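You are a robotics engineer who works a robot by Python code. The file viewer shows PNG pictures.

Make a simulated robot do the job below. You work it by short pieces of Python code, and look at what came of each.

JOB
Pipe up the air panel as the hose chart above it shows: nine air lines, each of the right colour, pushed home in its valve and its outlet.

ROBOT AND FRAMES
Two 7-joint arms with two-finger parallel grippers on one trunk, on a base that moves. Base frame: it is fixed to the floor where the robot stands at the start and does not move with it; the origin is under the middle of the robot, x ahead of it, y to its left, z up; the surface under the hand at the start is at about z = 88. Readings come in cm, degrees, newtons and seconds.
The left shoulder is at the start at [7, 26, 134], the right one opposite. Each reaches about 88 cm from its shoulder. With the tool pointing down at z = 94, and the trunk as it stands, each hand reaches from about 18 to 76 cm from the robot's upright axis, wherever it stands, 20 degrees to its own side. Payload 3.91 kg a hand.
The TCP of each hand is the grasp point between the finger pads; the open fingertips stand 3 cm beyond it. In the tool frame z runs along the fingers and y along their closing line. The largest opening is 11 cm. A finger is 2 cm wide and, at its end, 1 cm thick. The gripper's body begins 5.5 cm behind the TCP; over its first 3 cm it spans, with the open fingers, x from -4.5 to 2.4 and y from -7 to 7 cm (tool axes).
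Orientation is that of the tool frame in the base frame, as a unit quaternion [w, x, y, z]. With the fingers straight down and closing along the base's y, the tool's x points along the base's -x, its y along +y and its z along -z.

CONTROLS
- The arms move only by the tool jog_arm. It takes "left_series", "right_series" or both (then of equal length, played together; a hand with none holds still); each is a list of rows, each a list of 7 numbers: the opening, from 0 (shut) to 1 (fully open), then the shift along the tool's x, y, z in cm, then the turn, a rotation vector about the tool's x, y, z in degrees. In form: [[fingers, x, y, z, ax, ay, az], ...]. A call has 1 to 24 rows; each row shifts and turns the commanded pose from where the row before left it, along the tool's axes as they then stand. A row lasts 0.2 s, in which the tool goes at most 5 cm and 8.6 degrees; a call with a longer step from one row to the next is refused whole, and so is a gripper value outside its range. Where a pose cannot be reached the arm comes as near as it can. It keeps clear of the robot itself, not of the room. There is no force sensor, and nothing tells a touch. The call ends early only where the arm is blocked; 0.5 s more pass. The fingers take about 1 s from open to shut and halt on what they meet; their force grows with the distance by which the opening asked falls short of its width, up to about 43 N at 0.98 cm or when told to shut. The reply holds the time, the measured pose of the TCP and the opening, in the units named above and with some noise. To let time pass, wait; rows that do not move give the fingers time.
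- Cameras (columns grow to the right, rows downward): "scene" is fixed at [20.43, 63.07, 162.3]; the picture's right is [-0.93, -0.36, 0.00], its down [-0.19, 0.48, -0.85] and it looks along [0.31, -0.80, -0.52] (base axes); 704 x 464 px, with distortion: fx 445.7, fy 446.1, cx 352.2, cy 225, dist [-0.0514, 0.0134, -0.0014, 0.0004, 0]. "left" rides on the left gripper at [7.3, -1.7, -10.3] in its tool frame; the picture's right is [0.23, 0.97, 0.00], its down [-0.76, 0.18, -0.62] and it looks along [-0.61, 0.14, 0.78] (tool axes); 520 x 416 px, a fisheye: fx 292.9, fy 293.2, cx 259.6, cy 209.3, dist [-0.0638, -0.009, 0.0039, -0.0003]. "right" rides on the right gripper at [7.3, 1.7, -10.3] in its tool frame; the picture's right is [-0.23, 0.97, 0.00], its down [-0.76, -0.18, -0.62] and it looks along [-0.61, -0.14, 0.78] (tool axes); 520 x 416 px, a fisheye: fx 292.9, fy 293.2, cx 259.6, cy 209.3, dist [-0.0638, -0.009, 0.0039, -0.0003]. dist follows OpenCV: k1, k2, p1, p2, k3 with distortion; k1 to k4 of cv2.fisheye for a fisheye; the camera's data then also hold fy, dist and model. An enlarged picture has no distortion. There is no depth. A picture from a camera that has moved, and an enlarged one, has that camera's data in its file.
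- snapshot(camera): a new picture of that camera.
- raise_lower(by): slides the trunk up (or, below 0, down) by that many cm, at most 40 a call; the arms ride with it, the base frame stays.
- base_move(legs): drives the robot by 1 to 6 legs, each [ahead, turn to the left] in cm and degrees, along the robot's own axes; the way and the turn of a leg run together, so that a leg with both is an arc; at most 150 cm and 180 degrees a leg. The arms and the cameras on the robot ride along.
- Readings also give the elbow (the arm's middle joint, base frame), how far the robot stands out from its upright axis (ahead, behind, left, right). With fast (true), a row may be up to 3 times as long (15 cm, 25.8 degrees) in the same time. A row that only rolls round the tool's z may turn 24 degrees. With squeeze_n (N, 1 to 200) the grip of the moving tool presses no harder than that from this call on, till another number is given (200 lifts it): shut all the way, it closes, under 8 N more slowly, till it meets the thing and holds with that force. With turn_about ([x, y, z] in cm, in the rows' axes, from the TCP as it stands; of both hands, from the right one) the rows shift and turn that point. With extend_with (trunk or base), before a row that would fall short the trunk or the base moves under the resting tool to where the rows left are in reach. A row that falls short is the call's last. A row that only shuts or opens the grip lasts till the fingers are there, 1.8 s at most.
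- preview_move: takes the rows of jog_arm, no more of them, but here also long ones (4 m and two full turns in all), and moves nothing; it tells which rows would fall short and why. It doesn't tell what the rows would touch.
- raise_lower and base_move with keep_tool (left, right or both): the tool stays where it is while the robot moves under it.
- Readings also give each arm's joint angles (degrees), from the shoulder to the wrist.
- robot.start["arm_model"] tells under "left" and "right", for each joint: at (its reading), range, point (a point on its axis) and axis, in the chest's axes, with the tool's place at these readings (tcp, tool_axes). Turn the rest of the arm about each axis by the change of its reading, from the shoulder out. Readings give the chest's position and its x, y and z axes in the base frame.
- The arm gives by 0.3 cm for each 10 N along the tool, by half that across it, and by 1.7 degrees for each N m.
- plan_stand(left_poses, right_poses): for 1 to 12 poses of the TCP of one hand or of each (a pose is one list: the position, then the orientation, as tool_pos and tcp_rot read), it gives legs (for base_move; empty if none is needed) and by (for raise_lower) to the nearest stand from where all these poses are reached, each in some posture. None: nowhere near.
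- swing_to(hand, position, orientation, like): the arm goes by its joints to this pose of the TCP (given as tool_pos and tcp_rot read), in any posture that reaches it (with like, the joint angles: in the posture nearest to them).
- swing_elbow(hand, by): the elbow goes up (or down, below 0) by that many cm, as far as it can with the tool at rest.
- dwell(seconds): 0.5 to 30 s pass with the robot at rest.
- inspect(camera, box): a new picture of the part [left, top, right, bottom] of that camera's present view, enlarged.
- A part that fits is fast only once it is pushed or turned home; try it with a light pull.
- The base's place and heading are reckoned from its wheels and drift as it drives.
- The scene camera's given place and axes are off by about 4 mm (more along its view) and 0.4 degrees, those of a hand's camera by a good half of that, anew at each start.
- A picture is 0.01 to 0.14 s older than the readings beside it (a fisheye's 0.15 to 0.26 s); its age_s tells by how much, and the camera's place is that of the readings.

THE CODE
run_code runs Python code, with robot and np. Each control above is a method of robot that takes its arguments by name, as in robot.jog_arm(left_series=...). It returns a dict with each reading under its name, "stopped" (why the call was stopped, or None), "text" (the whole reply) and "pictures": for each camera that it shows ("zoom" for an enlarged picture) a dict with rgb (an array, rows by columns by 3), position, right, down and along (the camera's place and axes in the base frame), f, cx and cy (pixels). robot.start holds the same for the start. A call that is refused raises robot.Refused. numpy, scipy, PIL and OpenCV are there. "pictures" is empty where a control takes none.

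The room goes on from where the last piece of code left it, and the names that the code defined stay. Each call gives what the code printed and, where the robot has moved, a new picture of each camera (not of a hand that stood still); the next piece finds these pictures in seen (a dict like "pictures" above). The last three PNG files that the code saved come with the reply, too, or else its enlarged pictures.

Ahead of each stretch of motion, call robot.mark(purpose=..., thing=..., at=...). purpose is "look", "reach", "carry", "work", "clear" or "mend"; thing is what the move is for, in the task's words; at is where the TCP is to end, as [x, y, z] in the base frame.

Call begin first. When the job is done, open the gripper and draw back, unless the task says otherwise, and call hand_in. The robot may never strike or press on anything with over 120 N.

Request:
begin()

```text
The code runs in /workdir/runs/start0.
time: 0.0
left_tool_pos: [30.73, 8.14, 143.55]
left_tcp_rot: [0.0, 0.0, 1.0, -0.001]
left_width: 10.99
left_joint angles: [151.9, 16.3, -89.8, 115.1, -73.9, 60.7, -161.5]
left_elbow: [24.73, 33.5, 167.04]
right_tool_pos: [37.45, -25.99, 142.0]
right_tcp_rot: [0.0, 0.0, 1.0, 0.001]
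right_width: 10.99
right_joint angles: [158.4, 33.7, -116.1, 115.5, -83.6, 55.9, 161.5]
right_elbow: [20.31, -44.68, 164.17]
trunk travel left (down, up): [-85.0, 9.0]
robot x, y, heading: [0.34, 0.11, -0.2]
stands out: [42.6, 28.4, 39.3, 52.3]
chest position: [0.0, -0.09, 133.86]
chest axes: [[1.0, 0.0, -0.0001], [0.0, 1.0, 0.0001], [0.0001, -0.0001, 1.0]]
at 0 s; pictures: scene, right, left
```

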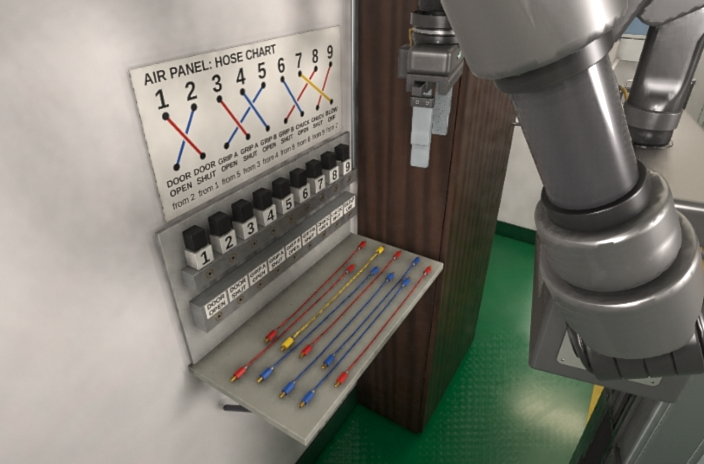

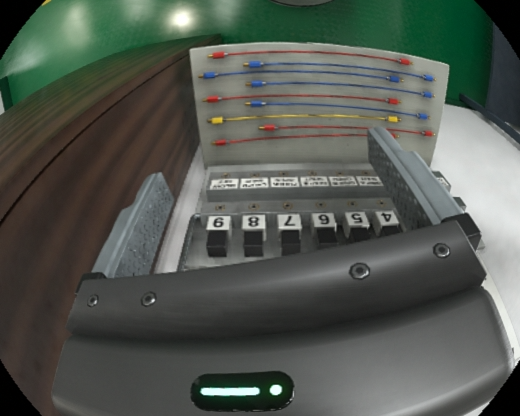

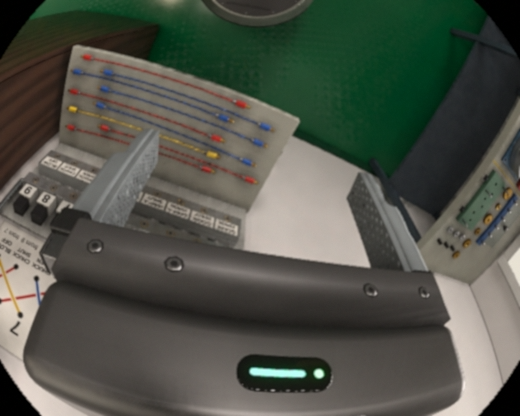

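```python
print(robot.start.keys())
for k,v in robot.start['pictures'].items():
    print(k,{a:(b if a!='rgb' else b.shape) for a,b in v.items()})
print(robot.start['arm_model'])
print(robot.start['text'])
r=robot.inspect(camera='scene',box=[120,15,360,235])
print(r.keys())
import os
print(os.getcwd(), os.listdir('.'))
```

```text
dict_keys(['stopped', 'text', 'time', 'left_tool_pos', 'left_tcp_rot', 'left_width', 'left_joint angles', 'left_elbow', 'right_tool_pos', 'right_tcp_rot', 'right_width', 'right_joint angles', 'right_elbow', 'trunk travel left (down, up)', 'robot x, y, heading', 'stands out', 'chest position', 'chest axes', 'pictures', 'arm_model'])
scene {'position': array([ 20.43,  63.07, 162.3 ]), 'right': array([-0.932 , -0.3624,  0.    ]), 'down': array([-0.1885,  0.4847, -0.8542]), 'along': array([ 0.3096, -0.7961, -0.52  ]), 'f': 445.7, 'cx': 352.2, 'cy': 225.0, 'fy': 446.1, 'dist': array([-0.0514,  0.0134, -0.0014,  0.0004,  0.    ]), 'model': 'radial', 'age_s': 0.027, 'rgb': (464, 704, 3)}
right {'position': array([ 30.24, -24.22, 152.16]), 'right': array([ 2.276e-01,  9.737e-01, -3.000e-04]), 'down': array([ 0.762 , -0.1779,  0.6227]), 'along': array([ 0.6063, -0.142 , -0.7825]), 'f': 292.9, 'cx': 259.6, 'cy': 209.3, 'fy': 293.2, 'dist': array([-0.0638, -0.009 ,  0.0039, -0.0003]), 'model': 'fisheye', 'age_s': 0.225, 'rgb': (416, 520, 3)}
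left {'position': array([ 23.33,   6.23, 153.92]), 'right': array([-2.263e-01,  9.741e-01, -9.000e-04]), 'down': array([0.7621, 0.1776, 0.6226]), 'along': array([ 0.6067,  0.1402, -0.7825]), 'f': 292.9, 'cx': 259.6, 'cy': 209.3, 'fy': 293.2, 'dist': array([-0.0638, -0.009 ,  0.0039, -0.0003]), 'model': 'fisheye', 'age_s': 0.174, 'rgb': (416, 520, 3)}
{'left': {'at': [151.89, 16.26, -89.79, 115.13, -73.94, 60.7, -161.49], 'range': [[-66.0, 170.0], [-23.0, 147.0], [-147.0, 147.0], [2.0, 144.0], [-84.0, 84.0], [-115.0, 115.0], [-172.0, 172.0]], 'point': [[6.98, 18.79, 0.01], [6.98, 26.03, 0.01], [12.12, 29.21, 9.62], [24.5, 33.65, 32.82], [24.18, 10.24, 32.41], [30.6, 8.09, 28.62], [30.6, 8.09, 23.12]], 'axis': [[0.0, -1.0, 0.0001], [-0.8821, 0.0, 0.4711], [-0.4522, -0.2801, -0.8468], [0.8826, -0.0035, -0.4702], [-0.4641, 0.154, -0.8723], [0.3167, 0.9485, -0.0011], [-0.0001, 0.0012, 1.0]], 'slides': [False, False, False, False, False, False, False], 'tcp': [30.6, 8.07, 9.62], 'tool_axes': [[-1.0, -0.0008, -0.0001], [-0.0008, 1.0, -0.0012], [0.0001, -0.0012, -1.0]]}, 'right': {'at': [158.37, 33.69, -116.08, 115.49, -83.65, 55.87, 161.51], 'range': [[-66.0, 170.0], [-23.0, 147.0], [-147.0, 147.0], [2.0, 144.0], [-84.0, 84.0], [-115.0, 115.0], [-172.0, 172.0]], 'point': [[6.98, -18.77, 0.01], [6.98, -26.0, 0.01], [10.46, -32.3, 8.79], [20.42, -44.68, 30.21], [31.41, -24.04, 31.36], [37.5, -26.07, 27.01], [37.5, -26.07, 21.51]], 'axis': [[0.0, -1.0, 0.0001], [0.9296, 0.0, -0.3685], [0.3066, -0.5547, 0.7735], [-0.7452, 0.3658, 0.5576], [0.5317, -0.179, 0.8278], [0.3177, 0.9482, 0.001], [0.0004, 0.0009, -1.0]], 'slides': [False, False, False, False, False, False, False], 'tcp': [37.51, -26.05, 8.01], 'tool_axes': [[-1.0, 0.0007, -0.0004], [0.0007, 1.0, 0.0009], [0.0004, 0.0009, -1.0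]]}}
time: 0.0
left_tool_pos: [30.73, 8.14, 143.55]
left_tcp_rot: [0.0, 0.0, 1.0, -0.001]
left_width: 10.99
left_joint angles: [151.9, 16.3, -89.8, 115.1, -73.9, 60.7, -161.5]
left_elbow: [24.73, 33.5, 167.04]
right_tool_pos: [37.45, -25.99, 142.0]
right_tcp_rot: [0.0, 0.0, 1.0, 0.001]
right_width: 10.99
right_joint angles: [158.4, 33.7, -116.1, 115.5, -83.6, 55.9, 161.5]
right_elbow: [20.31, -44.68, 164.17]
trunk travel left (down, up): [-85.0, 9.0]
robot x, y, heading: [0.34, 0.11, -0.2]
stands out: [42.6, 28.4, 39.3, 52.3]
chest position: [0.0, -0.09, 133.86]
chest axes: [[1.0, 0.0, -0.0001], [0.0, 1.0, 0.0001], [0.0001, -0.0001, 1.0]]
dict_keys(['stopped', 'text', '2.05 times; it has an f, cx and cy of its own', 'pictures'])
/workdir/runs/start0 ['now.json', '.link', '.new', '.mark', '.shown', 'printed.txt', 'pics']
at 0 s; pictures: 002_zoom.png
```

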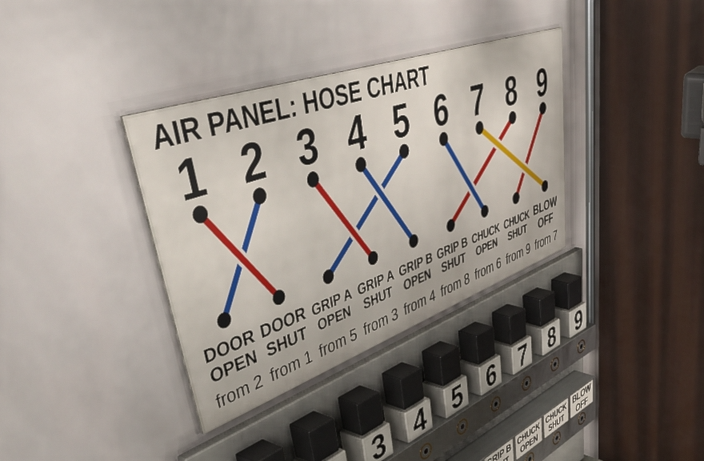

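```python
from PIL import Image
Z={}
def zoom(cam,box,name=None):
    r=robot.inspect(camera=cam,box=box)
    p=r['pictures']['zoom']
    if name:
        Z[name]=p
        Image.fromarray(p['rgb']).save(name+'.png')
    print({a:(b if a!='rgb' else b.shape) for a,b in p.items()})
    return p
zoom('scene',[170,220,290,330],'s1')
zoom('scene',[260,140,380,260],'s2')
zoom('scene',[215,310,365,420],'s3')
print(r['text'])
```

```text
{'position': array([ 20.43,  63.07, 162.3 ]), 'right': array([-0.932 , -0.3624,  0.    ]), 'down': array([-0.1885,  0.4847, -0.8542]), 'along': array([ 0.3096, -0.7961, -0.52  ]), 'f': 1846.5, 'cx': 863.0, 'cy': 20.4, 'age_s': 0.027, 'rgb': (461, 704, 3)}
{'position': array([ 20.43,  63.07, 162.3 ]), 'right': array([-0.932 , -0.3624,  0.    ]), 'down': array([-0.1885,  0.4847, -0.8542]), 'along': array([ 0.3096, -0.7961, -0.52  ]), 'f': 1706.7, 'cx': 475.8, 'cy': 326.1, 'age_s': 0.027, 'rgb': (461, 704, 3)}
{'position': array([ 20.43,  63.07, 162.3 ]), 'right': array([-0.932 , -0.3624,  0.    ]), 'down': array([-0.1885,  0.4847, -0.8542]), 'along': array([ 0.3096, -0.7961, -0.52  ]), 'f': 1818.2, 'cx': 609.9, 'cy': -347.3, 'age_s': 0.027, 'rgb': (461, 704, 3)}
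2.05 times; it has an f, cx and cy of its own
at 0 s; pictures: s1.png, s2.png, s3.png
```

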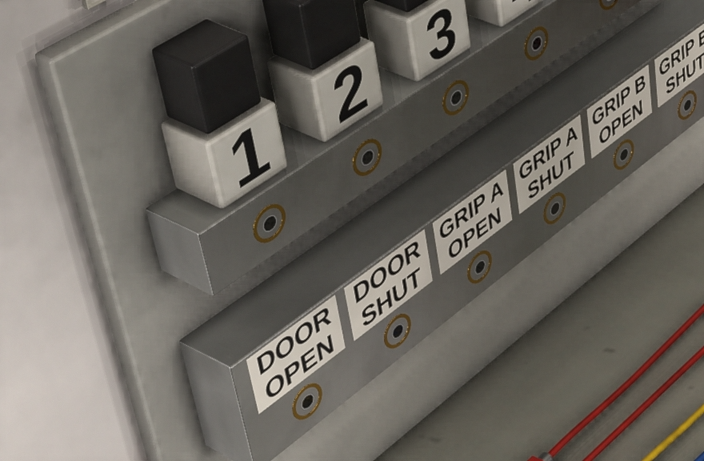

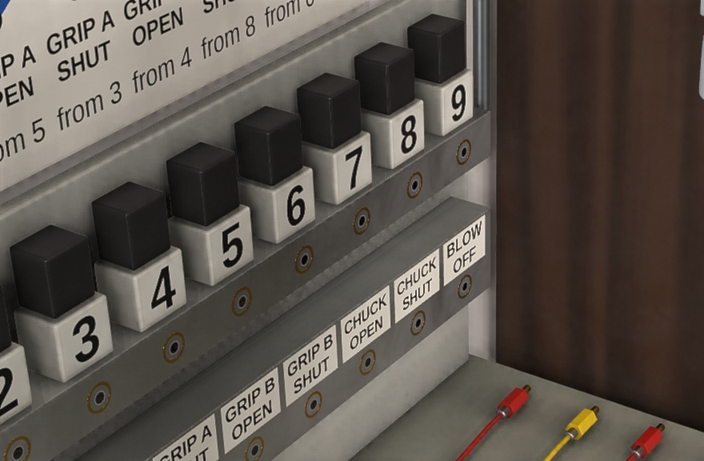

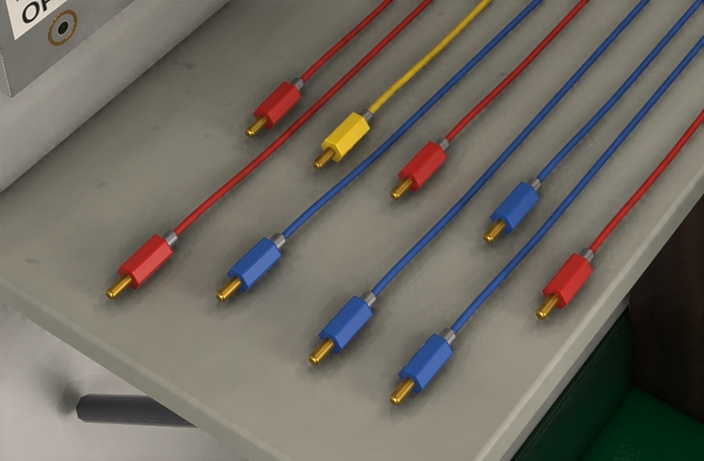

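```python
zoom('scene',[325,230,445,310],'s4')
zoom('right',[185,35,325,155],'r1')
zoom('right',[330,35,460,155],'r2')
```

```text
{'position': array([ 20.43,  63.07, 162.3 ]), 'right': array([-0.932 , -0.3624,  0.    ]), 'down': array([-0.1885,  0.4847, -0.8542]), 'along': array([ 0.3096, -0.7961, -0.52  ]), 'f': 2556.4, 'cx': 162.8, 'cy': -29.0, 'age_s': 0.027, 'rgb': (461, 704, 3)}
{'position': array([ 30.24, -24.22, 152.16]), 'right': array([ 2.276e-01,  9.737e-01, -3.000e-04]), 'down': array([ 0.762 , -0.1779,  0.6227]), 'along': array([ 0.6063, -0.142 , -0.7825]), 'f': 897.6, 'cx': 277.9, 'cy': 668.7, 'age_s': 0.225, 'rgb': (520, 520, 3)}
{'position': array([ 30.24, -24.22, 152.16]), 'right': array([ 2.276e-01,  9.737e-01, -3.000e-04]), 'down': array([ 0.762 , -0.1779,  0.6227]), 'along': array([ 0.6063, -0.142 , -0.7825]), 'f': 611.6, 'cx': -152.8, 'cy': 610.7, 'age_s': 0.225, 'rgb': (520, 520, 3)}
at 0 s; pictures: s4.png, r1.png, r2.png
```

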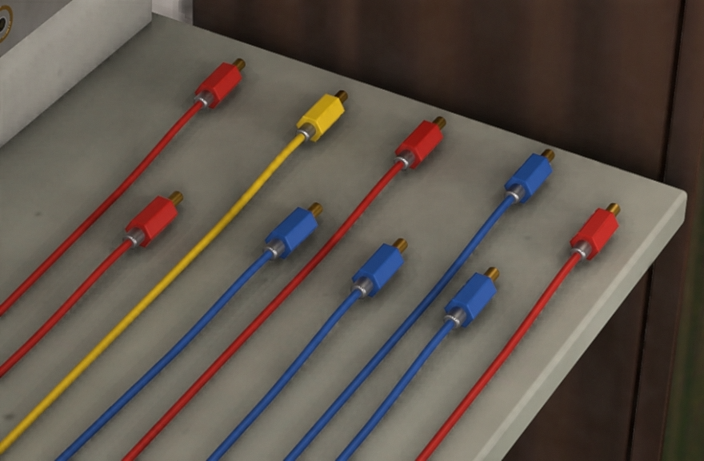

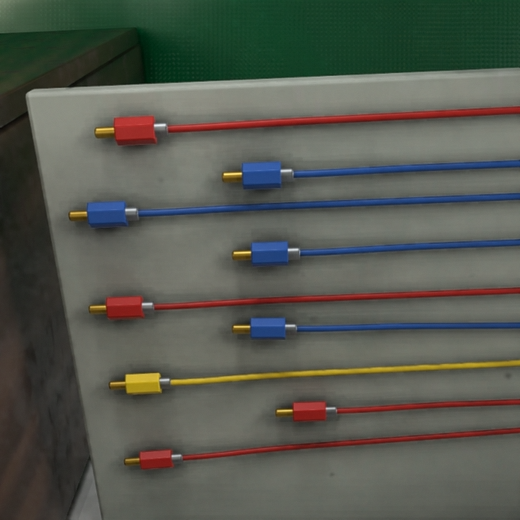

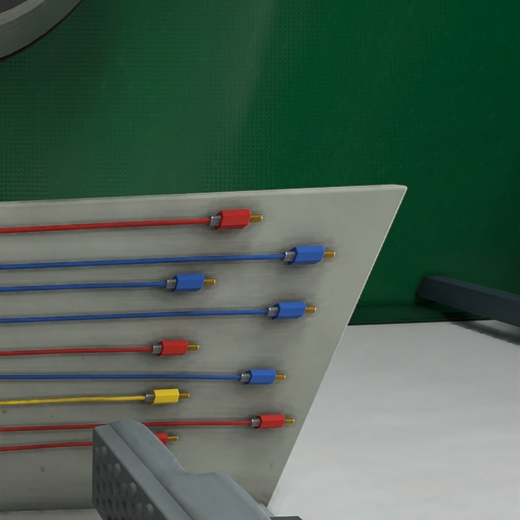

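```python
zoom('right',[195,155,405,265],'r3')
zoom('left',[50,35,300,200],'l1')
zoom('left',[20,130,260,260],'l2')
```

```text
{'position': array([ 30.24, -24.22, 152.16]), 'right': array([ 2.276e-01,  9.737e-01, -3.000e-04]), 'down': array([ 0.762 , -0.1779,  0.6227]), 'along': array([ 0.6063, -0.142 , -0.7825]), 'f': 657.5, 'cx': 149.8, 'cy': 257.9, 'age_s': 0.225, 'rgb': (520, 520, 3)}
{'position': array([ 23.33,   6.23, 153.92]), 'right': array([-2.263e-01,  9.741e-01, -9.000e-04]), 'down': array([0.7621, 0.1776, 0.6226]), 'along': array([ 0.6067,  0.1402, -0.7825]), 'f': 382.3, 'cx': 457.2, 'cy': 455.9, 'age_s': 0.174, 'rgb': (520, 520, 3)}
{'position': array([ 23.33,   6.23, 153.92]), 'right': array([-2.263e-01,  9.741e-01, -9.000e-04]), 'down': array([0.7621, 0.1776, 0.6226]), 'along': array([ 0.6067,  0.1402, -0.7825]), 'f': 421.5, 'cx': 519.2, 'cy': 292.5, 'age_s': 0.174, 'rgb': (520, 520, 3)}
at 0 s; pictures: r3.png, l1.png, l2.png
```

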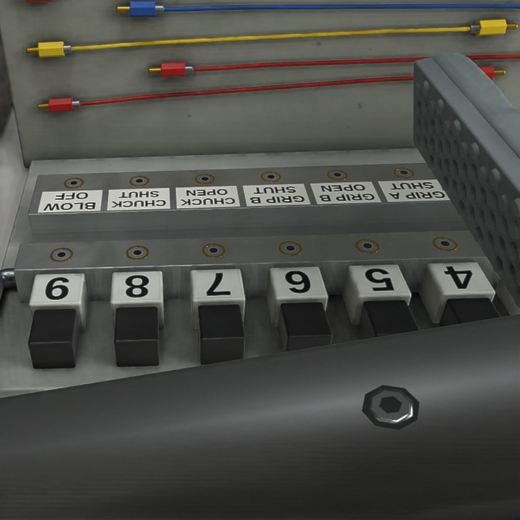

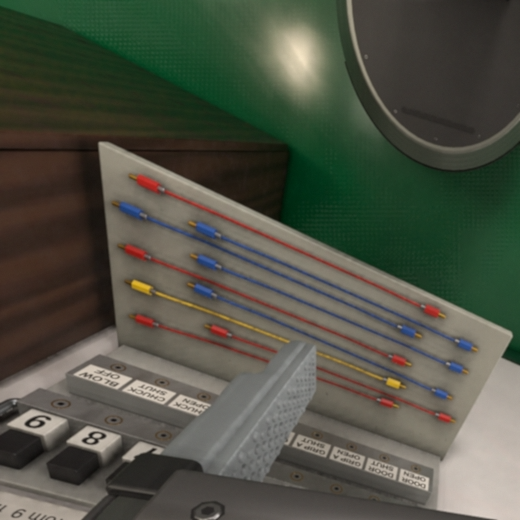

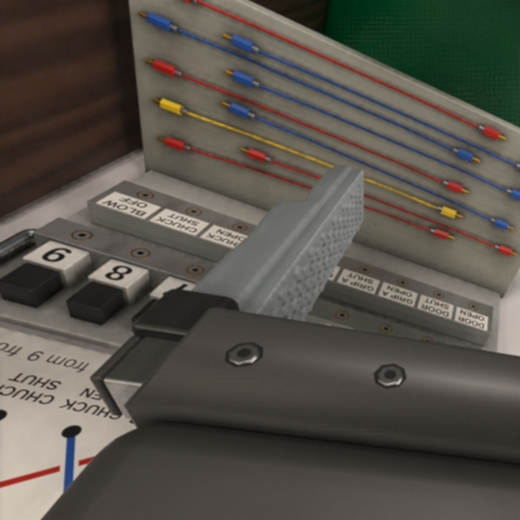

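```python
import cv2, numpy as np
from scipy.spatial.transform import Rotation as Rot
from scipy.optimize import least_squares
np.set_printoptions(precision=2,suppress=True,linewidth=160)
def camR(p):
    M=np.array([p['right'],p['down'],p['along']],float).T
    U,_,Vt=np.linalg.svd(M); return U@Vt
def norm_xy(p,u,v):
    fy=p.get('fy',p['f'])
    if 'model' not in p: return np.array([(u-p['cx'])/p['f'],(v-p['cy'])/fy])
    K=np.array([[p['f'],0,p['cx']],[0,fy,p['cy']],[0,0,1]])
    pt=np.array([[[u,v]]],float)
    if p['model']=='fisheye': return cv2.fisheye.undistortPoints(pt,K,np.array(p['dist'],float))[0,0]
    return cv2.undistortPoints(pt,K,np.array(p['dist'],float))[0,0]
def ray(p,u,v):
    x,y=norm_xy(p,u,v); d=camR(p)@np.array([x,y,1.]); return np.array(p['position'],float),d/np.linalg.norm(d)
def proj(p,X):
    X=np.atleast_2d(np.array(X,float)); c=(X-np.array(p['position']))@camR(p)
    fy=p.get('fy',p['f'])
    if 'model' not in p: return np.c_[p['f']*c[:,0]/c[:,2]+p['cx'],fy*c[:,1]/c[:,2]+p['cy']]
    K=np.array([[p['f'],0,p['cx']],[0,fy,p['cy']],[0,0,1]])
    if p['model']=='fisheye':
        r=np.hypot(c[:,0],c[:,1]); th=np.arctan2(r,c[:,2]); k=p['dist']
        td=th*(1+k[0]*th**2+k[1]*th**4+k[2]*th**6+k[3]*th**8)
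        return np.c_[p['f']*td*c[:,0]/np.maximum(r,1e-9)+p['cx'],fy*td*c[:,1]/np.maximum(r,1e-9)+p['cy']]
    return cv2.projectPoints(c.reshape(-1,1,3),np.zeros(3),np.zeros(3),K,np.array(p['dist'],float))[0][:,0]
def tri(obs):
    A=np.zeros((3,3));b=np.zeros(3);rs=[]
    for p,u,v in obs:
        o,d=ray(p,u,v);M=np.eye(3)-np.outer(d,d);A+=M;b+=M@o;rs.append((o,M))
    X=np.linalg.solve(A,b)
    return X,[round(float(np.linalg.norm(M@(X-o))),2) for o,M in rs]
def onplane(p,u,v,n,d0):
    o,d=ray(p,u,v);n=np.array(n,float);return o+d*(d0-o@n)/(d@n)
r1=[(95,132,135,130),(222,177,262,175),(69,215,106,213),(232,255,270,253),(89,309,124,307),(232,329,267,328),(109,385,142,383),(276,412,309,411),(124,461,156,459)]
s4=[(616,205,595,232),(495,270,470,297),(551,152,528,177),(404,241,379,269),(442,119,420,143),(319,205,292,231),(344,92,322,116),(180,194,151,220),(242,61,219,85)]
r2=[(263,218,235,219),(336,254,309,254),(215,282,189,282),(316,310,290,310),(199,347,174,347),(286,377,262,376),(190,396,166,396),(294,421,271,421),(179,438,156,438)]
s3=[(541,316,568,281),(395,401,426,362),(489,239,514,206),(314,361,346,323),(395,197,422,165),(220,298,254,263),(317,165,345,137),(111,295,146,260),(250,133,277,104)]
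HR=[];HL=[]
for i in range(9):
    a=tri([(Z['r1'],*r1[i][:2]),(Z['s4'],*s4[i][:2])]);b=tri([(Z['r1'],*r1[i][2:]),(Z['s4'],*s4[i][2:])])
    c=tri([(Z['r2'],*r2[i][:2]),(Z['s3'],*s3[i][:2])]);d=tri([(Z['r2'],*r2[i][2:]),(Z['s3'],*s3[i][2:])])
    HR.append((a[0],b[0]));HL.append((c[0],d[0]))
    print(i+1,a,b,'|',c,d,np.linalg.norm(a[0]-c[0]).round(1))
# sockets
V_r3={9:(61,254),8:(137,252),7:(213,250),6:(290,248),5:(367,246),4:(445,243)}
V_s2={9:(464,152),8:(415,185),7:(362,221),6:(304,259),5:(242,301),4:(174,347),3:(100,397)}
O_r3={9:(74,183),8:(139,181),7:(205,179),6:(271,177),5:(337,175),4:(404,172)}
O_s2={9:(464,286),8:(418,323),7:(368,362),6:(314,404),5:(255,449)}
for k in V_r3: print('V',k,tri([(Z['r3'],*V_r3[k]),(Z['s2'],*V_s2[k])]))
for k in O_s2: print('O',k,tri([(Z['r3'],*O_r3[k]),(Z['s2'],*O_s2[k])]))
```

```text
1 (array([ 35.99, -37.03,  88.91]), [0.03, 0.03]) (array([ 36.45, -34.63,  88.87]), [0.04, 0.04]) | (array([44.77,  9.68, 88.97]), [0.01, 0.01]) (array([44.31,  7.3 , 89.  ]), [0.03, 0.03]) 47.5
2 (array([ 40.12, -30.15,  88.83]), [0.03, 0.03]) (array([ 40.6 , -27.66,  88.93]), [0.07, 0.07]) | (array([49.18, 16.53, 89.06]), [0.01, 0.01]) (array([48.68, 14.15, 89.11]), [0.08, 0.08]) 47.5
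3 (array([ 39.98, -40.3 ,  88.83]), [0.03, 0.03]) (array([ 40.48, -37.96,  88.74]), [0.09, 0.09]) | (array([49.1 ,  6.29, 88.94]), [0.01, 0.01]) (array([48.65,  3.94, 89.01]), [0.09, 0.09]) 47.5
4 (array([ 44.69, -30.72,  88.84]), [0.03, 0.03]) (array([ 45.14, -28.25,  88.84]), [0.04, 0.04]) | (array([53.79, 15.92, 88.98]), [0.01, 0.01]) (array([53.3 , 13.52, 89.03]), [0.07, 0.07]) 47.5
5 (array([ 45.8 , -41.14,  88.82]), [0.03, 0.03]) (array([ 46.25, -38.77,  88.77]), [0.04, 0.04]) | (array([54.81,  5.54, 88.93]), [0.01, 0.01]) (array([54.33,  3.14, 89.  ]), [0.09, 0.09]) 47.5
6 (array([ 49.31, -31.96,  88.84]), [0.02, 0.02]) (array([ 49.84, -29.58,  88.8 ]), [0.05, 0.05]) | (array([59.84, 14.43, 89.01]), [0.0, 0.0]) (array([59.25, 12.04, 89.07]), [0.09, 0.09]) 47.6
7 (array([ 51.14, -41.61,  88.85]), [0.04, 0.04]) (array([ 51.56, -39.27,  88.76]), [0.03, 0.03]) | (array([59.62,  5.17, 89.04]), [0.02, 0.02]) (array([59.16,  2.81, 88.95]), [0.04, 0.04]) 47.5
8 (array([ 55.84, -30.36,  88.84]), [0.03, 0.03]) (array([ 56.38, -27.99,  88.77]), [0.06, 0.06]) | (array([64.93, 16.2 , 89.  ]), [0.01, 0.01]) (array([64.42, 13.82, 89.06]), [0.05, 0.05]) 47.4
9 (array([ 57.02, -42.54,  88.77]), [0.03, 0.03]) (array([ 57.44, -40.14,  88.68]), [0.01, 0.01]) | (array([64.08,  4.5 , 89.08]), [0.02, 0.02]) (array([63.67,  2.13, 89.06]), [0.11, 0.11]) 47.6
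V 9 (array([ 60.94, -38.85, 109.95]), [0.03, 0.03])
V 8 (array([ 62.12, -32.75, 109.98]), [0.03, 0.03])
V 7 (array([ 63.33, -26.69, 109.96]), [0.02, 0.02])
V 6 (array([ 64.53, -20.58, 110.02]), [0.04, 0.04])
V 5 (array([ 65.71, -14.51, 110.04]), [0.03, 0.03])
V 4 (array([ 66.85,  -8.39, 110.05]), [0.06, 0.06])
O 9 (array([ 60.96, -38.79,  99.03]), [0.01, 0.01])
O 8 (array([ 62.14, -32.74,  99.  ]), [0.01, 0.01])
O 7 (array([ 63.29, -26.63,  99.06]), [0.02, 0.02])
O 6 (array([ 64.46, -20.55,  99.11]), [0.02, 0.02])
O 5 (array([ 65.66, -14.51,  99.14]), [0.01, 0.01])
at 0 s; pictures: none, as the robot has not moved
```

```python
zoom('scene',[370,0,500,175],'s5')
zoom('scene',[320,180,560,464],'s6')
zoom('right',[0,0,260,260],'r4')
```

```text
{'position': array([ 20.43,  63.07, 162.3 ]), 'right': array([-0.93, -0.36,  0.  ]), 'down': array([-0.19,  0.48, -0.85]), 'along': array([ 0.31, -0.8 , -0.52]), 'f': 1152.5, 'cx': 134.9, 'cy': 589.9, 'age_s': 0.027, 'rgb': (461, 704, 3)}
{'position': array([ 20.43,  63.07, 162.3 ]), 'right': array([-0.93, -0.36,  0.  ]), 'down': array([-0.19,  0.48, -0.85]), 'along': array([ 0.31, -0.8 , -0.52]), 'f': 707.0, 'cx': 209.0, 'cy': 71.7, 'age_s': 0.027, 'rgb': (461, 704, 3)}
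{'position': array([ 30.24, -24.22, 152.16]), 'right': array([ 0.23,  0.97, -0.  ]), 'down': array([ 0.76, -0.18,  0.62]), 'along': array([ 0.61, -0.14, -0.78]), 'f': 214.8, 'cx': 460.4, 'cy': 460.4, 'age_s': 0.225, 'rgb': (520, 520, 3)}
at 0 s; pictures: s5.png, s6.png, r4.png
```

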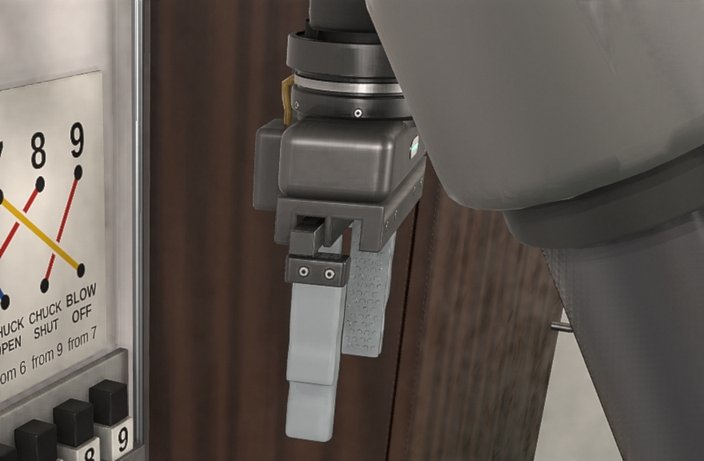

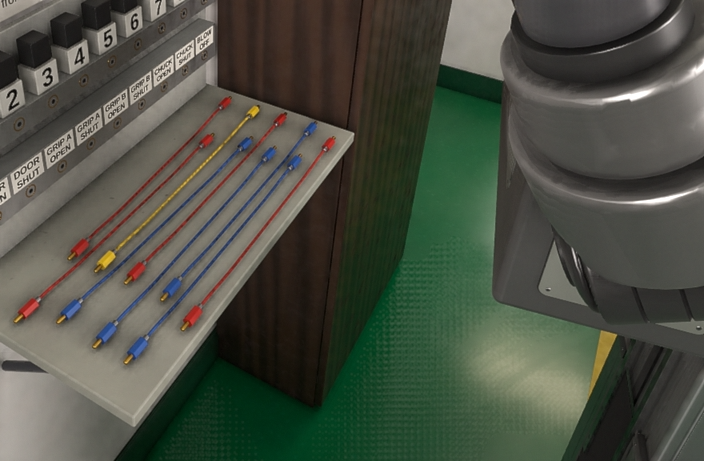

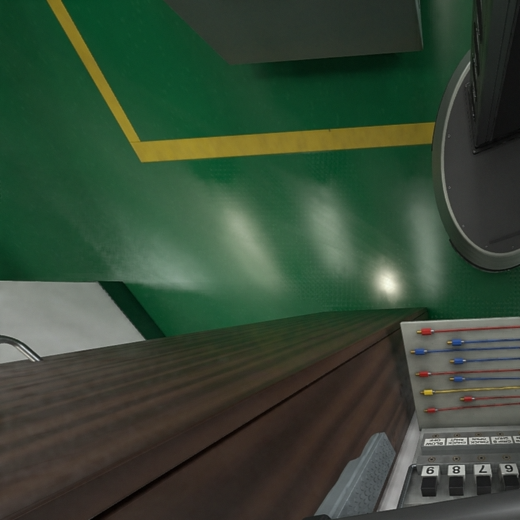

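```python
V_s1={1:(269,222),2:(367,157),3:(456,97),4:(537,42)}
O_s1={1:(307,401),2:(398,331),3:(480,267),4:(555,208),5:(624,154),6:(688,104)}
V9=np.array([60.95,-38.82,0]);V4=np.array([66.85,-8.39,0])
tv=(V4-V9);tv/=np.linalg.norm(tv); nv=np.array([tv[1],-tv[0],0]); up=np.array([0,0,1.])
print(tv,nv,np.degrees(np.arctan2(nv[1],nv[0])))
def pf(X): X=np.array(X,float)-V9; return np.array([-(X@nv),X@tv,X[2]])  # d out from face, t, z
def bf(d,t,z): return V9-d*nv+t*tv+z*up
for k in V_s1: print('V',k,pf(onplane(Z['s1'],*V_s1[k],nv,V9@nv)))
for k in O_s1: print('O',k,pf(onplane(Z['s1'],*O_s1[k],nv,V9@nv)))
for i in range(9): print(i+1,pf(HR[i][0]),pf(HR[i][1]),pf(HL[i][1]),pf(HL[i][0]))
print('shelf corners',[pf(onplane(Z['s6'],u,v,up,88.05)) for u,v in [(354,132),(135,418),(208,86)]])
print('cab floor',[pf(onplane(Z['s6'],u,v,up,0)) for u,v in [(317,408),(218,358),(403,262)]])
print('cab floor r',[pf(onplane(Z['r4'],u,v,up,0)) for u,v in [(428,308),(325,312)]])
print('manifold', [pf(onplane(Z['s1'],u,v,nv,V9@nv)) for u,v in [(198,233),(213,293),(231,367),(252,460)]])
print('manifold', [pf(onplane(Z['s2'],u,v,nv,V9@nv)) for u,v in [(492,113),(492,160),(491,207),(490,297)]])
print('manifold back',pf(onplane(Z['s1'],146,211,up,111.7)),pf(onplane(Z['s1'],180,343,up,104.3)))
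print('valve9 face corner',[pf(tri([(Z['s2'],*a),(Z['r3'],*b)])[0]) for a,b in [((473,68),(29,305)),((465,21),(27,343))]])
print('robot', pf([0,0,0]), pf([7,26,134]),pf([7,-26,134]))
```

```text
[0.19 0.98 0.  ] [ 0.98 -0.19  0.  ] -10.97279574526591
V 1 [ -0.    49.63 110.26]
V 2 [  0.    43.45 110.18]
V 3 [ -0.    37.23 110.16]
V 4 [  0.    31.   110.17]
O 1 [ 0.   49.6  99.23]
O 2 [-0.   43.37 99.14]
O 3 [-0.   37.19 99.12]
O 4 [ 0.   31.   99.13]
O 5 [-0.   24.79 99.12]
O 6 [ 0.   18.54 99.1 ]
1 [24.85 -3.   88.91] [24.85 -0.55 88.87] [25.11 42.11 89.  ] [25.11 44.53 88.97]
2 [22.1   4.55 88.83] [22.1   7.08 88.93] [22.13 49.67 89.11] [22.09 52.1  89.06]
3 [20.31 -5.45 88.83] [20.26 -3.05 88.74] [20.22 39.63 89.01] [20.22 42.03 88.94]
4 [17.51  4.86 88.84] [17.53  7.37 88.84] [17.47 49.92 89.03] [17.45 52.38 88.98]
5 [14.43 -5.16 88.82] [14.44 -2.75 88.77] [14.48 39.94 89.  ] [14.47 42.38 88.93]
6 [12.73  4.52 88.84] [12.66  6.95 88.8 ] [11.35 49.6  89.07] [11.23 52.06 89.01]
7 [ 9.1  -4.61 88.85] [ 9.14 -2.23 88.76] [ 9.68 40.53 88.95] [ 9.68 42.93 89.04]
8 [ 6.63  7.33 88.84] [ 6.55  9.77 88.77] [ 6.61 52.34 89.06] [ 6.56 54.77 89.  ]
9 [ 3.15 -4.4  88.77] [ 3.2  -1.96 88.68] [ 5.12 40.72 89.06] [ 5.17 43.13 89.08]
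shelf corners [array([26.83, -7.18, 88.05]), array([26.88, 56.6 , 88.05]), array([-3.16, -6.21, 88.05])]
cab floor [array([ 25.13, -11.9 ,   0.  ]), array([ -3.13, -11.01,   0.  ]), array([ 27.  , -70.11,   0.  ])]
cab floor r [array([ 25.26, -10.62,   0.  ]), array([ 25.65, -71.  ,   0.  ])]
manifold [array([ -0.  ,  53.32, 112.05]), array([  0.  ,  53.27, 108.63]), array([  0.  ,  53.24, 104.2 ]), array([ 0.  , 53.29, 98.35])]
manifold [array([  0.  ,  -3.76, 111.56]), array([ -0.  ,  -3.79, 107.81]), array([ -0.  ,  -3.69, 103.99]), array([ 0.  , -3.61, 96.29])]
manifold back [ -3.67  53.2  111.7 ] [ -3.22  53.44 104.3 ]
valve9 face corner [array([ -0.42,  -1.92, 115.56]), array([ -0.91,  -1.63, 119.04])]
robot [67.22 26.51  0.  ] [ 65.3   53.37 134.  ] [ 55.4    2.32 134.  ]
at 0 s; pictures: none, as the robot has not moved
```

```python
AM=robot.start['arm_model']
def rotm(ax,a):
    x,y,z=ax;c=np.cos(a);s=np.sin(a);C=1-c
    return np.array([[c+x*x*C,x*y*C-z*s,x*z*C+y*s],[y*x*C+z*s,c+y*y*C,y*z*C-x*s],[z*x*C-y*s,z*y*C+x*s,c+z*z*C]])
_A={}
for h in ('left','right'):
    m=AM[h];ax=np.array(m['axis'],float);ax/=np.linalg.norm(ax,axis=1)[:,None]
    _A[h]=(np.array(m['at'],float),np.array(m['point'],float),ax,np.array(m['tcp'],float),np.array(m['tool_axes'],float).T,np.array(m['range'],float))
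def fk(h,q):
    at,P,ax,tcp,TA,rg=_A[h]
    R=np.eye(3);t=np.zeros(3);pts=[];axs=[]
    for i in range(7):
        pts.append(R@P[i]+t);axs.append(R@ax[i])
        Ri=rotm(ax[i],np.radians(q[i]-at[i]));ti=P[i]-Ri@P[i]
        t=R@ti+t;R=R@Ri
    return R@tcp+t,R@TA,np.array(pts),np.array(axs)
def ik(h,p,Rt,q0,it=60,null=0.0,qref=None):
    rg=_A[h][5];q=np.array(q0,float)
    for k in range(it):
        x,R,pts,axs=fk(h,q)
        e=np.r_[p-x,20*Rot.from_matrix(Rt@R.T).as_rotvec()]
        J=np.r_[np.cross(axs,x-pts).T,20*axs.T]
        free=np.ones(7,bool)
        for _ in range(3):
            Jf=J*free
            Jp=Jf.T@np.linalg.inv(Jf@Jf.T+0.5*np.eye(6))
            dq=np.degrees(Jp@e)
            if null:
                mid=rg.mean(1);hw=(rg[:,1]-rg[:,0])/2
                g=-((q-mid)/hw)**5*null if qref is None else (qref-q)*null
                dq+=((np.eye(7)-Jp@Jf)@g)*free
            m=np.abs(dq).max()
            if m>15:dq*=15/m
            bad=((q+dq<rg[:,0])|(q+dq>rg[:,1]))&free&((q<=rg[:,0]+1e-6)|(q>=rg[:,1]-1e-6))
            if not bad.any():break
            free&=~bad
        q=np.clip(q+dq,rg[:,0],rg[:,1])
        if np.linalg.norm(e)<0.02 and not null:break
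    x,R,pts,axs=fk(h,q)
    e=np.r_[p-x,20*Rot.from_matrix(Rt@R.T).as_rotvec()]
    return q,np.linalg.norm(e)
def margin(h,q):
    rg=_A[h][5];return np.minimum(q-rg[:,0],rg[:,1]-q).min()
def toolR(a,theta,top=True,roll=0):
    a=np.array(a,float);a/=np.linalg.norm(a);th=np.radians(theta)
    u=up-a*(a@up);u/=np.linalg.norm(u);u=rotm(a,np.radians(roll))@u
    z=np.cos(th)*a-np.sin(th)*u;x=np.sin(th)*a+np.cos(th)*u
    if not top:x=-x
    return np.c_[x,np.cross(z,x),z]
rng=np.random.default_rng(0)
def sols(h,p,Rt,chest,n=14,Rc=np.eye(3)):
    rg=_A[h][5];out=[]
    for i in range(n):
        q,e=ik(h,Rc.T@(p-chest),Rc.T@Rt,rng.uniform(rg[:,0],rg[:,1]),it=40)
        if e<0.1:
            q,e=ik(h,Rc.T@(p-chest),Rc.T@Rt,q,it=30,null=20);q,e=ik(h,Rc.T@(p-chest),Rc.T@Rt,q)
            if e<0.1 and not any(np.abs(q-o).max()<20 for o in out):out.append(q)
    return sorted(out,key=lambda q:-margin(h,q))
import time
t0=time.time()
chest=np.array([0,-0.09,133.86])
for top in (True,False):
  print('camera on top',top)
  for h,name,P,a in [('left','gL',bf(15,42,88.8),tv),('right','gR',bf(15,-2,88.8),-tv),('right','gL',bf(15,42,88.8),tv),('left','gR',bf(15,7,88.8),-tv),('left','O3',bf(1,37,99),nv),('right','O7',bf(1,12,99),nv),('left','V7',bf(1,12,110),nv),('right','V3',bf(1,37,110),nv)]:
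    Rt=toolR(a,45,top);p=P-3*Rt[:,2]
    S=sols(h,p,Rt,chest)
    print(h,name,[(q.round(0).astype(int).tolist(),round(margin(h,q)),pf(fk(h,q)[2][3]+chest).round(0).tolist()) for q in S[:3]])
print(time.time()-t0)
```

```text
camera on top True
left gL []
right gR [([85, 10, -140, 85, -84, -2, 89], 0, [18.0, 5.0, 128.0])]
right gL [([63, 18, -95, 82, -30, -4, -118], 41, [21.0, -0.0, 117.0])]
left gR [([67, -22, -108, 40, -31, 20, -123], 1, [32.0, 43.0, 120.0])]
left O3 [([67, 6, -78, 80, -54, -59, -58], 29, [31.0, 61.0, 119.0]), ([29, -22, -28, 81, 51, -65, 147], 1, [43.0, 42.0, 105.0])]
right O7 [([23, 17, -11, 109, -51, -85, -106], 30, [36.0, -5.0, 102.0]), ([79, 37, -98, 108, -66, -57, -17], 18, [21.0, -12.0, 127.0]), ([26, -17, 0, 106, 80, -66, 102], 4, [39.0, 16.0, 103.0])]
left V7 []
right V3 [([50, -1, -47, 91, -9, -102, -116], 13, [26.0, 11.0, 111.0])]
camera on top False
left gL []
right gR [([85, 10, -141, 85, -83, -2, -91], 1, [18.0, 5.0, 128.0])]
right gL [([58, 18, -85, 81, -37, -7, 56], 41, [23.0, -1.0, 115.0])]
left gR [([63, -23, -97, 35, -40, 15, 45], 0, [33.0, 42.0, 118.0])]
left O3 [([55, 6, -62, 82, -47, -68, 100], 29, [34.0, 60.0, 113.0]), ([38, -1, -46, 86, 0, -76, 38], 22, [40.0, 55.0, 105.0]), ([35, -5, -44, 85, 20, -76, 15], 18, [41.0, 52.0, 104.0])]
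right O7 [([21, 19, -25, 111, 13, -85, 26], 30, [38.0, -6.0, 101.0]), ([22, 17, -13, 110, -36, -85, 63], 30, [37.0, -5.0, 101.0]), ([62, 38, -72, 106, -76, -63, 153], 8, [23.0, -13.0, 120.0])]
left V7 []
right V3 [([50, -2, -45, 91, -15, -102, 67], 13, [26.0, 11.0, 111.0]), ([54, 1, -59, 90, 22, -102, 45], 13, [25.0, 10.0, 113.0]), ([109, -10, -126, 85, -65, -21, -163], 9, [22.0, 18.0, 144.0])]
10.98903226852417
at 0 s; pictures: none, as the robot has not moved
```

```python
def rotb(ax,a):
    K=np.array([[0,-ax[2],ax[1]],[ax[2],0,-ax[0]],[-ax[1],ax[0],0]])
    return np.eye(3)+np.sin(a)[:,None,None]*K+(1-np.cos(a))[:,None,None]*(K@K)
def fkb(h,Q):
    at,P,ax,tcp,TA,rg=_A[h];N=len(Q)
    R=np.tile(np.eye(3),(N,1,1));t=np.zeros((N,3));pts=np.zeros((N,7,3));axs=np.zeros((N,7,3))
    for i in range(7):
        pts[:,i]=R@P[i]+t;axs[:,i]=R@ax[i]
        Ri=rotb(ax[i],np.radians(Q[:,i]-at[i]));ti=P[i]-Ri@P[i]
        t=(R@ti[:,:,None])[:,:,0]+t;R=R@Ri
    return R@tcp+t,R@TA,pts,axs
def ikb(h,Pt,Rt,Q,it=45,nit=30):
    rg=_A[h][5];mid=rg.mean(1);hw=(rg[:,1]-rg[:,0])/2;Q=Q.copy()
    for k in range(it):
        x,R,pts,axs=fkb(h,Q)
        e=np.c_[Pt-x,20*Rot.from_matrix(Rt@R.transpose(0,2,1)).as_rotvec()]
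        J=np.concatenate([np.cross(axs,x[:,None]-pts),20*axs],2).transpose(0,2,1)
        mg=np.minimum(Q-rg[:,0],rg[:,1]-Q)
        dq0=(J.transpose(0,2,1)@e[:,:,None])[:,:,0]
        w=np.where((mg<0.5)&(dq0*(Q-mid)>0),0.02,1.0)
        Jw=J*w[:,None,:]
        Jp=Jw.transpose(0,2,1)@np.linalg.inv(Jw@J.transpose(0,2,1)+1.0*np.eye(6))
        dq=np.degrees((Jp@e[:,:,None])[:,:,0])
        if k<nit:
            ex=np.exp(-(mg-mg.min(1,keepdims=True))/8);g=-np.sign(Q-mid)*ex/ex.sum(1,keepdims=True)*14
            dq+=g-(Jp@(J@g[:,:,None]))[:,:,0]
        m=np.abs(dq).max(1,keepdims=True);dq*=np.minimum(1,20/np.maximum(m,1e-9))
        Q=np.clip(Q+dq,rg[:,0],rg[:,1])
    x,R,pts,axs=fkb(h,Q)
    e=np.c_[Pt-x,20*Rot.from_matrix(Rt@R.transpose(0,2,1)).as_rotvec()]
    return Q,np.linalg.norm(e,axis=1),np.minimum(Q-rg[:,0],rg[:,1]-Q).min(1),pts
def bestmargin(h,poses,chest,head=0,n=10):
    Rc=rotm(up,np.radians(head));rg=_A[h][5]
    Pt=np.repeat([Rc.T@(p-chest) for p,R in poses],n,0);Rt=np.repeat([Rc.T@R for p,R in poses],n,0)
    Q,e,m,pts=ikb(h,Pt,Rt,rng.uniform(rg[:,0],rg[:,1],(len(Pt),7)))
    m=np.where(e<0.15,m,-e).reshape(-1,n);i=m.argmax(1)
    return m.max(1),Q.reshape(-1,n,7)[np.arange(len(i)),i]
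def pose(P,a,th,top=True,roll=0):
    Rt=toolR(a,th,top,roll);return P-3*Rt[:,2],Rt
def scan(h,dd,tt,zz,th,top,head=-11):
    chest=bf(dd,tt,zz)
    L=[pose(bf(d,t,88.8),tv,th,top) for d,t in [(6,52),(25,50),(6,35),(25,35)]]
    Rr=[pose(bf(d,t,88.8),-tv,th,top) for d,t in [(7,-2),(25,-2),(7,12),(25,12)]]
    O=[pose(bf(1,t,99),nv,th,top) for t in (0,18.6,31,49.6)]
    V=[pose(bf(1,t,110),nv,th,top) for t in (0,18.6,31,49.6)]
    m,Q=bestmargin(h,L+Rr+O+V,chest,head)
    m=m.round().astype(int)
    print(h,(dd,tt,zz),th,top,'L',m[:4],'R',m[4:8],'O',m[8:12],'V',m[12:])
t0=time.time()
for th in (45,55):
 for dd in (67,58,50):
  for zz in (134,120,108):
    scan('right',dd,25,zz,th,True)
print(time.time()-t0)
```

```text
right (67, 25, 134) 45 True L [-11  17  23  40] R [  1 -10   8  -3] O [ 39  33  19 -11] V [ 15  23  16 -12]
right (67, 25, 120) 45 True L [ 0 18 31 32] R [ 0  6 -9  0] O [ 28  23  14 -13] V [ 25   1  11 -16]
right (67, 25, 108) 45 True L [ 4 17 32 26] R [ -2   9  -5 -25] O [ 24  24  11 -16] V [ 23  23   0 -20]
right (58, 25, 134) 45 True L [ 4  7 34 35] R [  0 -14  -4  -4] O [24 21 20 -7] V [15 18  5 -8]
right (58, 25, 120) 45 True L [11 13 38 17] R [ 3 10 -3 -1] O [14  1  2 -9] V [ 14  22   9 -13]
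right (58, 25, 108) 45 True L [13 13 39 10] R [  4 -13  -3 -18] O [ 14  23  -4 -13] V [ 19  22  12 -16]
right (50, 25, 134) 45 True L [-4 18 39 25] R [-10   0  -3  -7] O [ 9 12  9 -4] V [ 0  8  0 -7]
right (50, 25, 120) 45 True L [14 10 36  6] R [  6 -16   0 -15] O [ -2 -15  -4  -8] V [ -2 -16   5 -11]
right (50, 25, 108) 45 True L [15  6 30 -1] R [  8 -16 -25   0] O [ -2  11   6 -11] V [  4  17  12 -14]
right (67, 25, 134) 55 True L [-7 11 18 34] R [  5   8   7 -10] O [ 24  25  13 -16] V [ 27  24  11 -16]
right (67, 25, 120) 55 True L [-8 11 -5 33] R [  5 -19   0   6] O [ 26  24  11 -17] V [ 24  24  10 -19]
right (67, 25, 108) 55 True L [-5 11 26 29] R [ 3 12 -1  8] O [ 24  24  10 -20] V [ 21  -6   6 -15]
right (58, 25, 134) 55 True L [-2 12 30 33] R [7 6 4 3] O [ 27  20  16 -10] V [  0  22   1 -12]
right (58, 25, 120) 55 True L [ 4  9 32 19] R [8 6 5 4] O [ 20  23  10 -13] V [ 21 -10  11 -16]
right (58, 25, 108) 55 True L [ 5  8 32 14] R [ 8 -9  5  8] O [ 21  24  11 -16] V [ 19 -15 -10 -16]
right (50, 25, 134) 55 True L [ 7 11 33 12] R [  8 -10 -10   0] O [ 0  6  6 -6] V [  3 -15  -4 -10]
right (50, 25, 120) 55 True L [ 8  3 33  8] R [-14  -5   6   0] O [  2  15   5 -11] V [  4 -16   9 -13]
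right (50, 25, 108) 55 True L [-17   2  33   3] R [ 11 -10 -21   6] O [  4  17  10 -13] V [ 15 -13 -16 -14]
4.933767318725586
at 0 s; pictures: none, as the robot has not moved
```

```python
def q2R(q): return Rot.from_quat([q[1],q[2],q[3],q[0]]).as_matrix()
def R2q(R):
    q=Rot.from_matrix(R).as_quat(); return [float(q[3]),float(q[0]),float(q[1]),float(q[2])]
S0=robot.start
pr=S0['pictures']['right'];Rr=q2R(S0['right_tcp_rot']);Tr=np.array(S0['right_tool_pos'])
def intool(p,u,v,R,T,axis,val):
    o,d=ray(p,u,v);o=R.T@(o-T);d=R.T@d;return o+d*(val-o[axis])/d[axis]
for uv in [(78,285),(460,222),(484,280),(68,338),(52,400),(512,370)]:
    print(uv,intool(pr,*uv,Rr,Tr,0,2.4))
print('finger tips',intool(pr,160,173,Rr,Tr,0,1.0),intool(pr,369,128,Rr,Tr,0,1.0),intool(pr,150,176,Rr,Tr,0,1.0),intool(pr,381,127,Rr,Tr,0,1.0),intool(pr,174,192,Rr,Tr,0,-1.0),intool(pr,369,160,Rr,Tr,0,-1.0))
Rl=q2R(S0['left_tcp_rot']);Tl=np.array(S0['left_tool_pos'])
p=zoom('scene',[385,20,480,175])
im=p['rgb'].copy()
def drawbox(im,p,R,T,lo,hi,col):
    c=np.array([[x,y,z] for x in (lo[0],hi[0]) for y in (lo[1],hi[1]) for z in (lo[2],hi[2])])
    uv=proj(p,c@R.T+T)
    for i in range(8):
        for j in range(i+1,8):
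            if bin(i^j).count('1')==1: cv2.line(im,tuple(np.round(uv[i]).astype(int)),tuple(np.round(uv[j]).astype(int)),col,1,cv2.LINE_AA)
drawbox(im,p,Rl,Tl,(-1,5.5,0),(1,6.5,3),(0,255,0))
drawbox(im,p,Rl,Tl,(-2.4,-5,-11),(2.4,5,-5.5),(255,255,0))
drawbox(im,p,Rl,Tl,(-4.5,-2.5,-10.5),(-2.4,2.5,-6.5),(0,255,255))
Image.fromarray(im).resize((1408,922),Image.LANCZOS).save('a.png')
zoom('right',[90,110,480,300],'r5')
```

```text
(78, 285) [ 2.4  -4.96 -6.02]
(460, 222) [ 2.4   5.68 -5.87]
(484, 280) [ 2.4   5.45 -7.66]
(68, 338) [ 2.4  -4.5  -7.91]
(52, 400) [ 2.4  -4.51 -9.91]
(512, 370) [ 2.4   5.32 -9.9 ]
finger tips [ 1.   -5.08  2.45] [1.   5.9  2.76] [ 1.   -5.7   2.42] [1.   6.54 2.69] [-1.   -5.37  3.56] [-1.    5.88  2.97]
{'position': array([ 20.43,  63.07, 162.3 ]), 'right': array([-0.93, -0.36,  0.  ]), 'down': array([-0.19,  0.48, -0.85]), 'along': array([ 0.31, -0.8 , -0.52]), 'f': 1305.7, 'cx': 114.4, 'cy': 607.1, 'age_s': 0.027, 'rgb': (461, 704, 3)}
{'position': array([ 30.24, -24.22, 152.16]), 'right': array([ 0.23,  0.97, -0.  ]), 'down': array([ 0.76, -0.18,  0.62]), 'along': array([ 0.61, -0.14, -0.78]), 'f': 289.0, 'cx': 207.2, 'cy': 266.7, 'age_s': 0.225, 'rgb': (520, 520, 3)}
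at 0 s; pictures: a.png, r5.png
```

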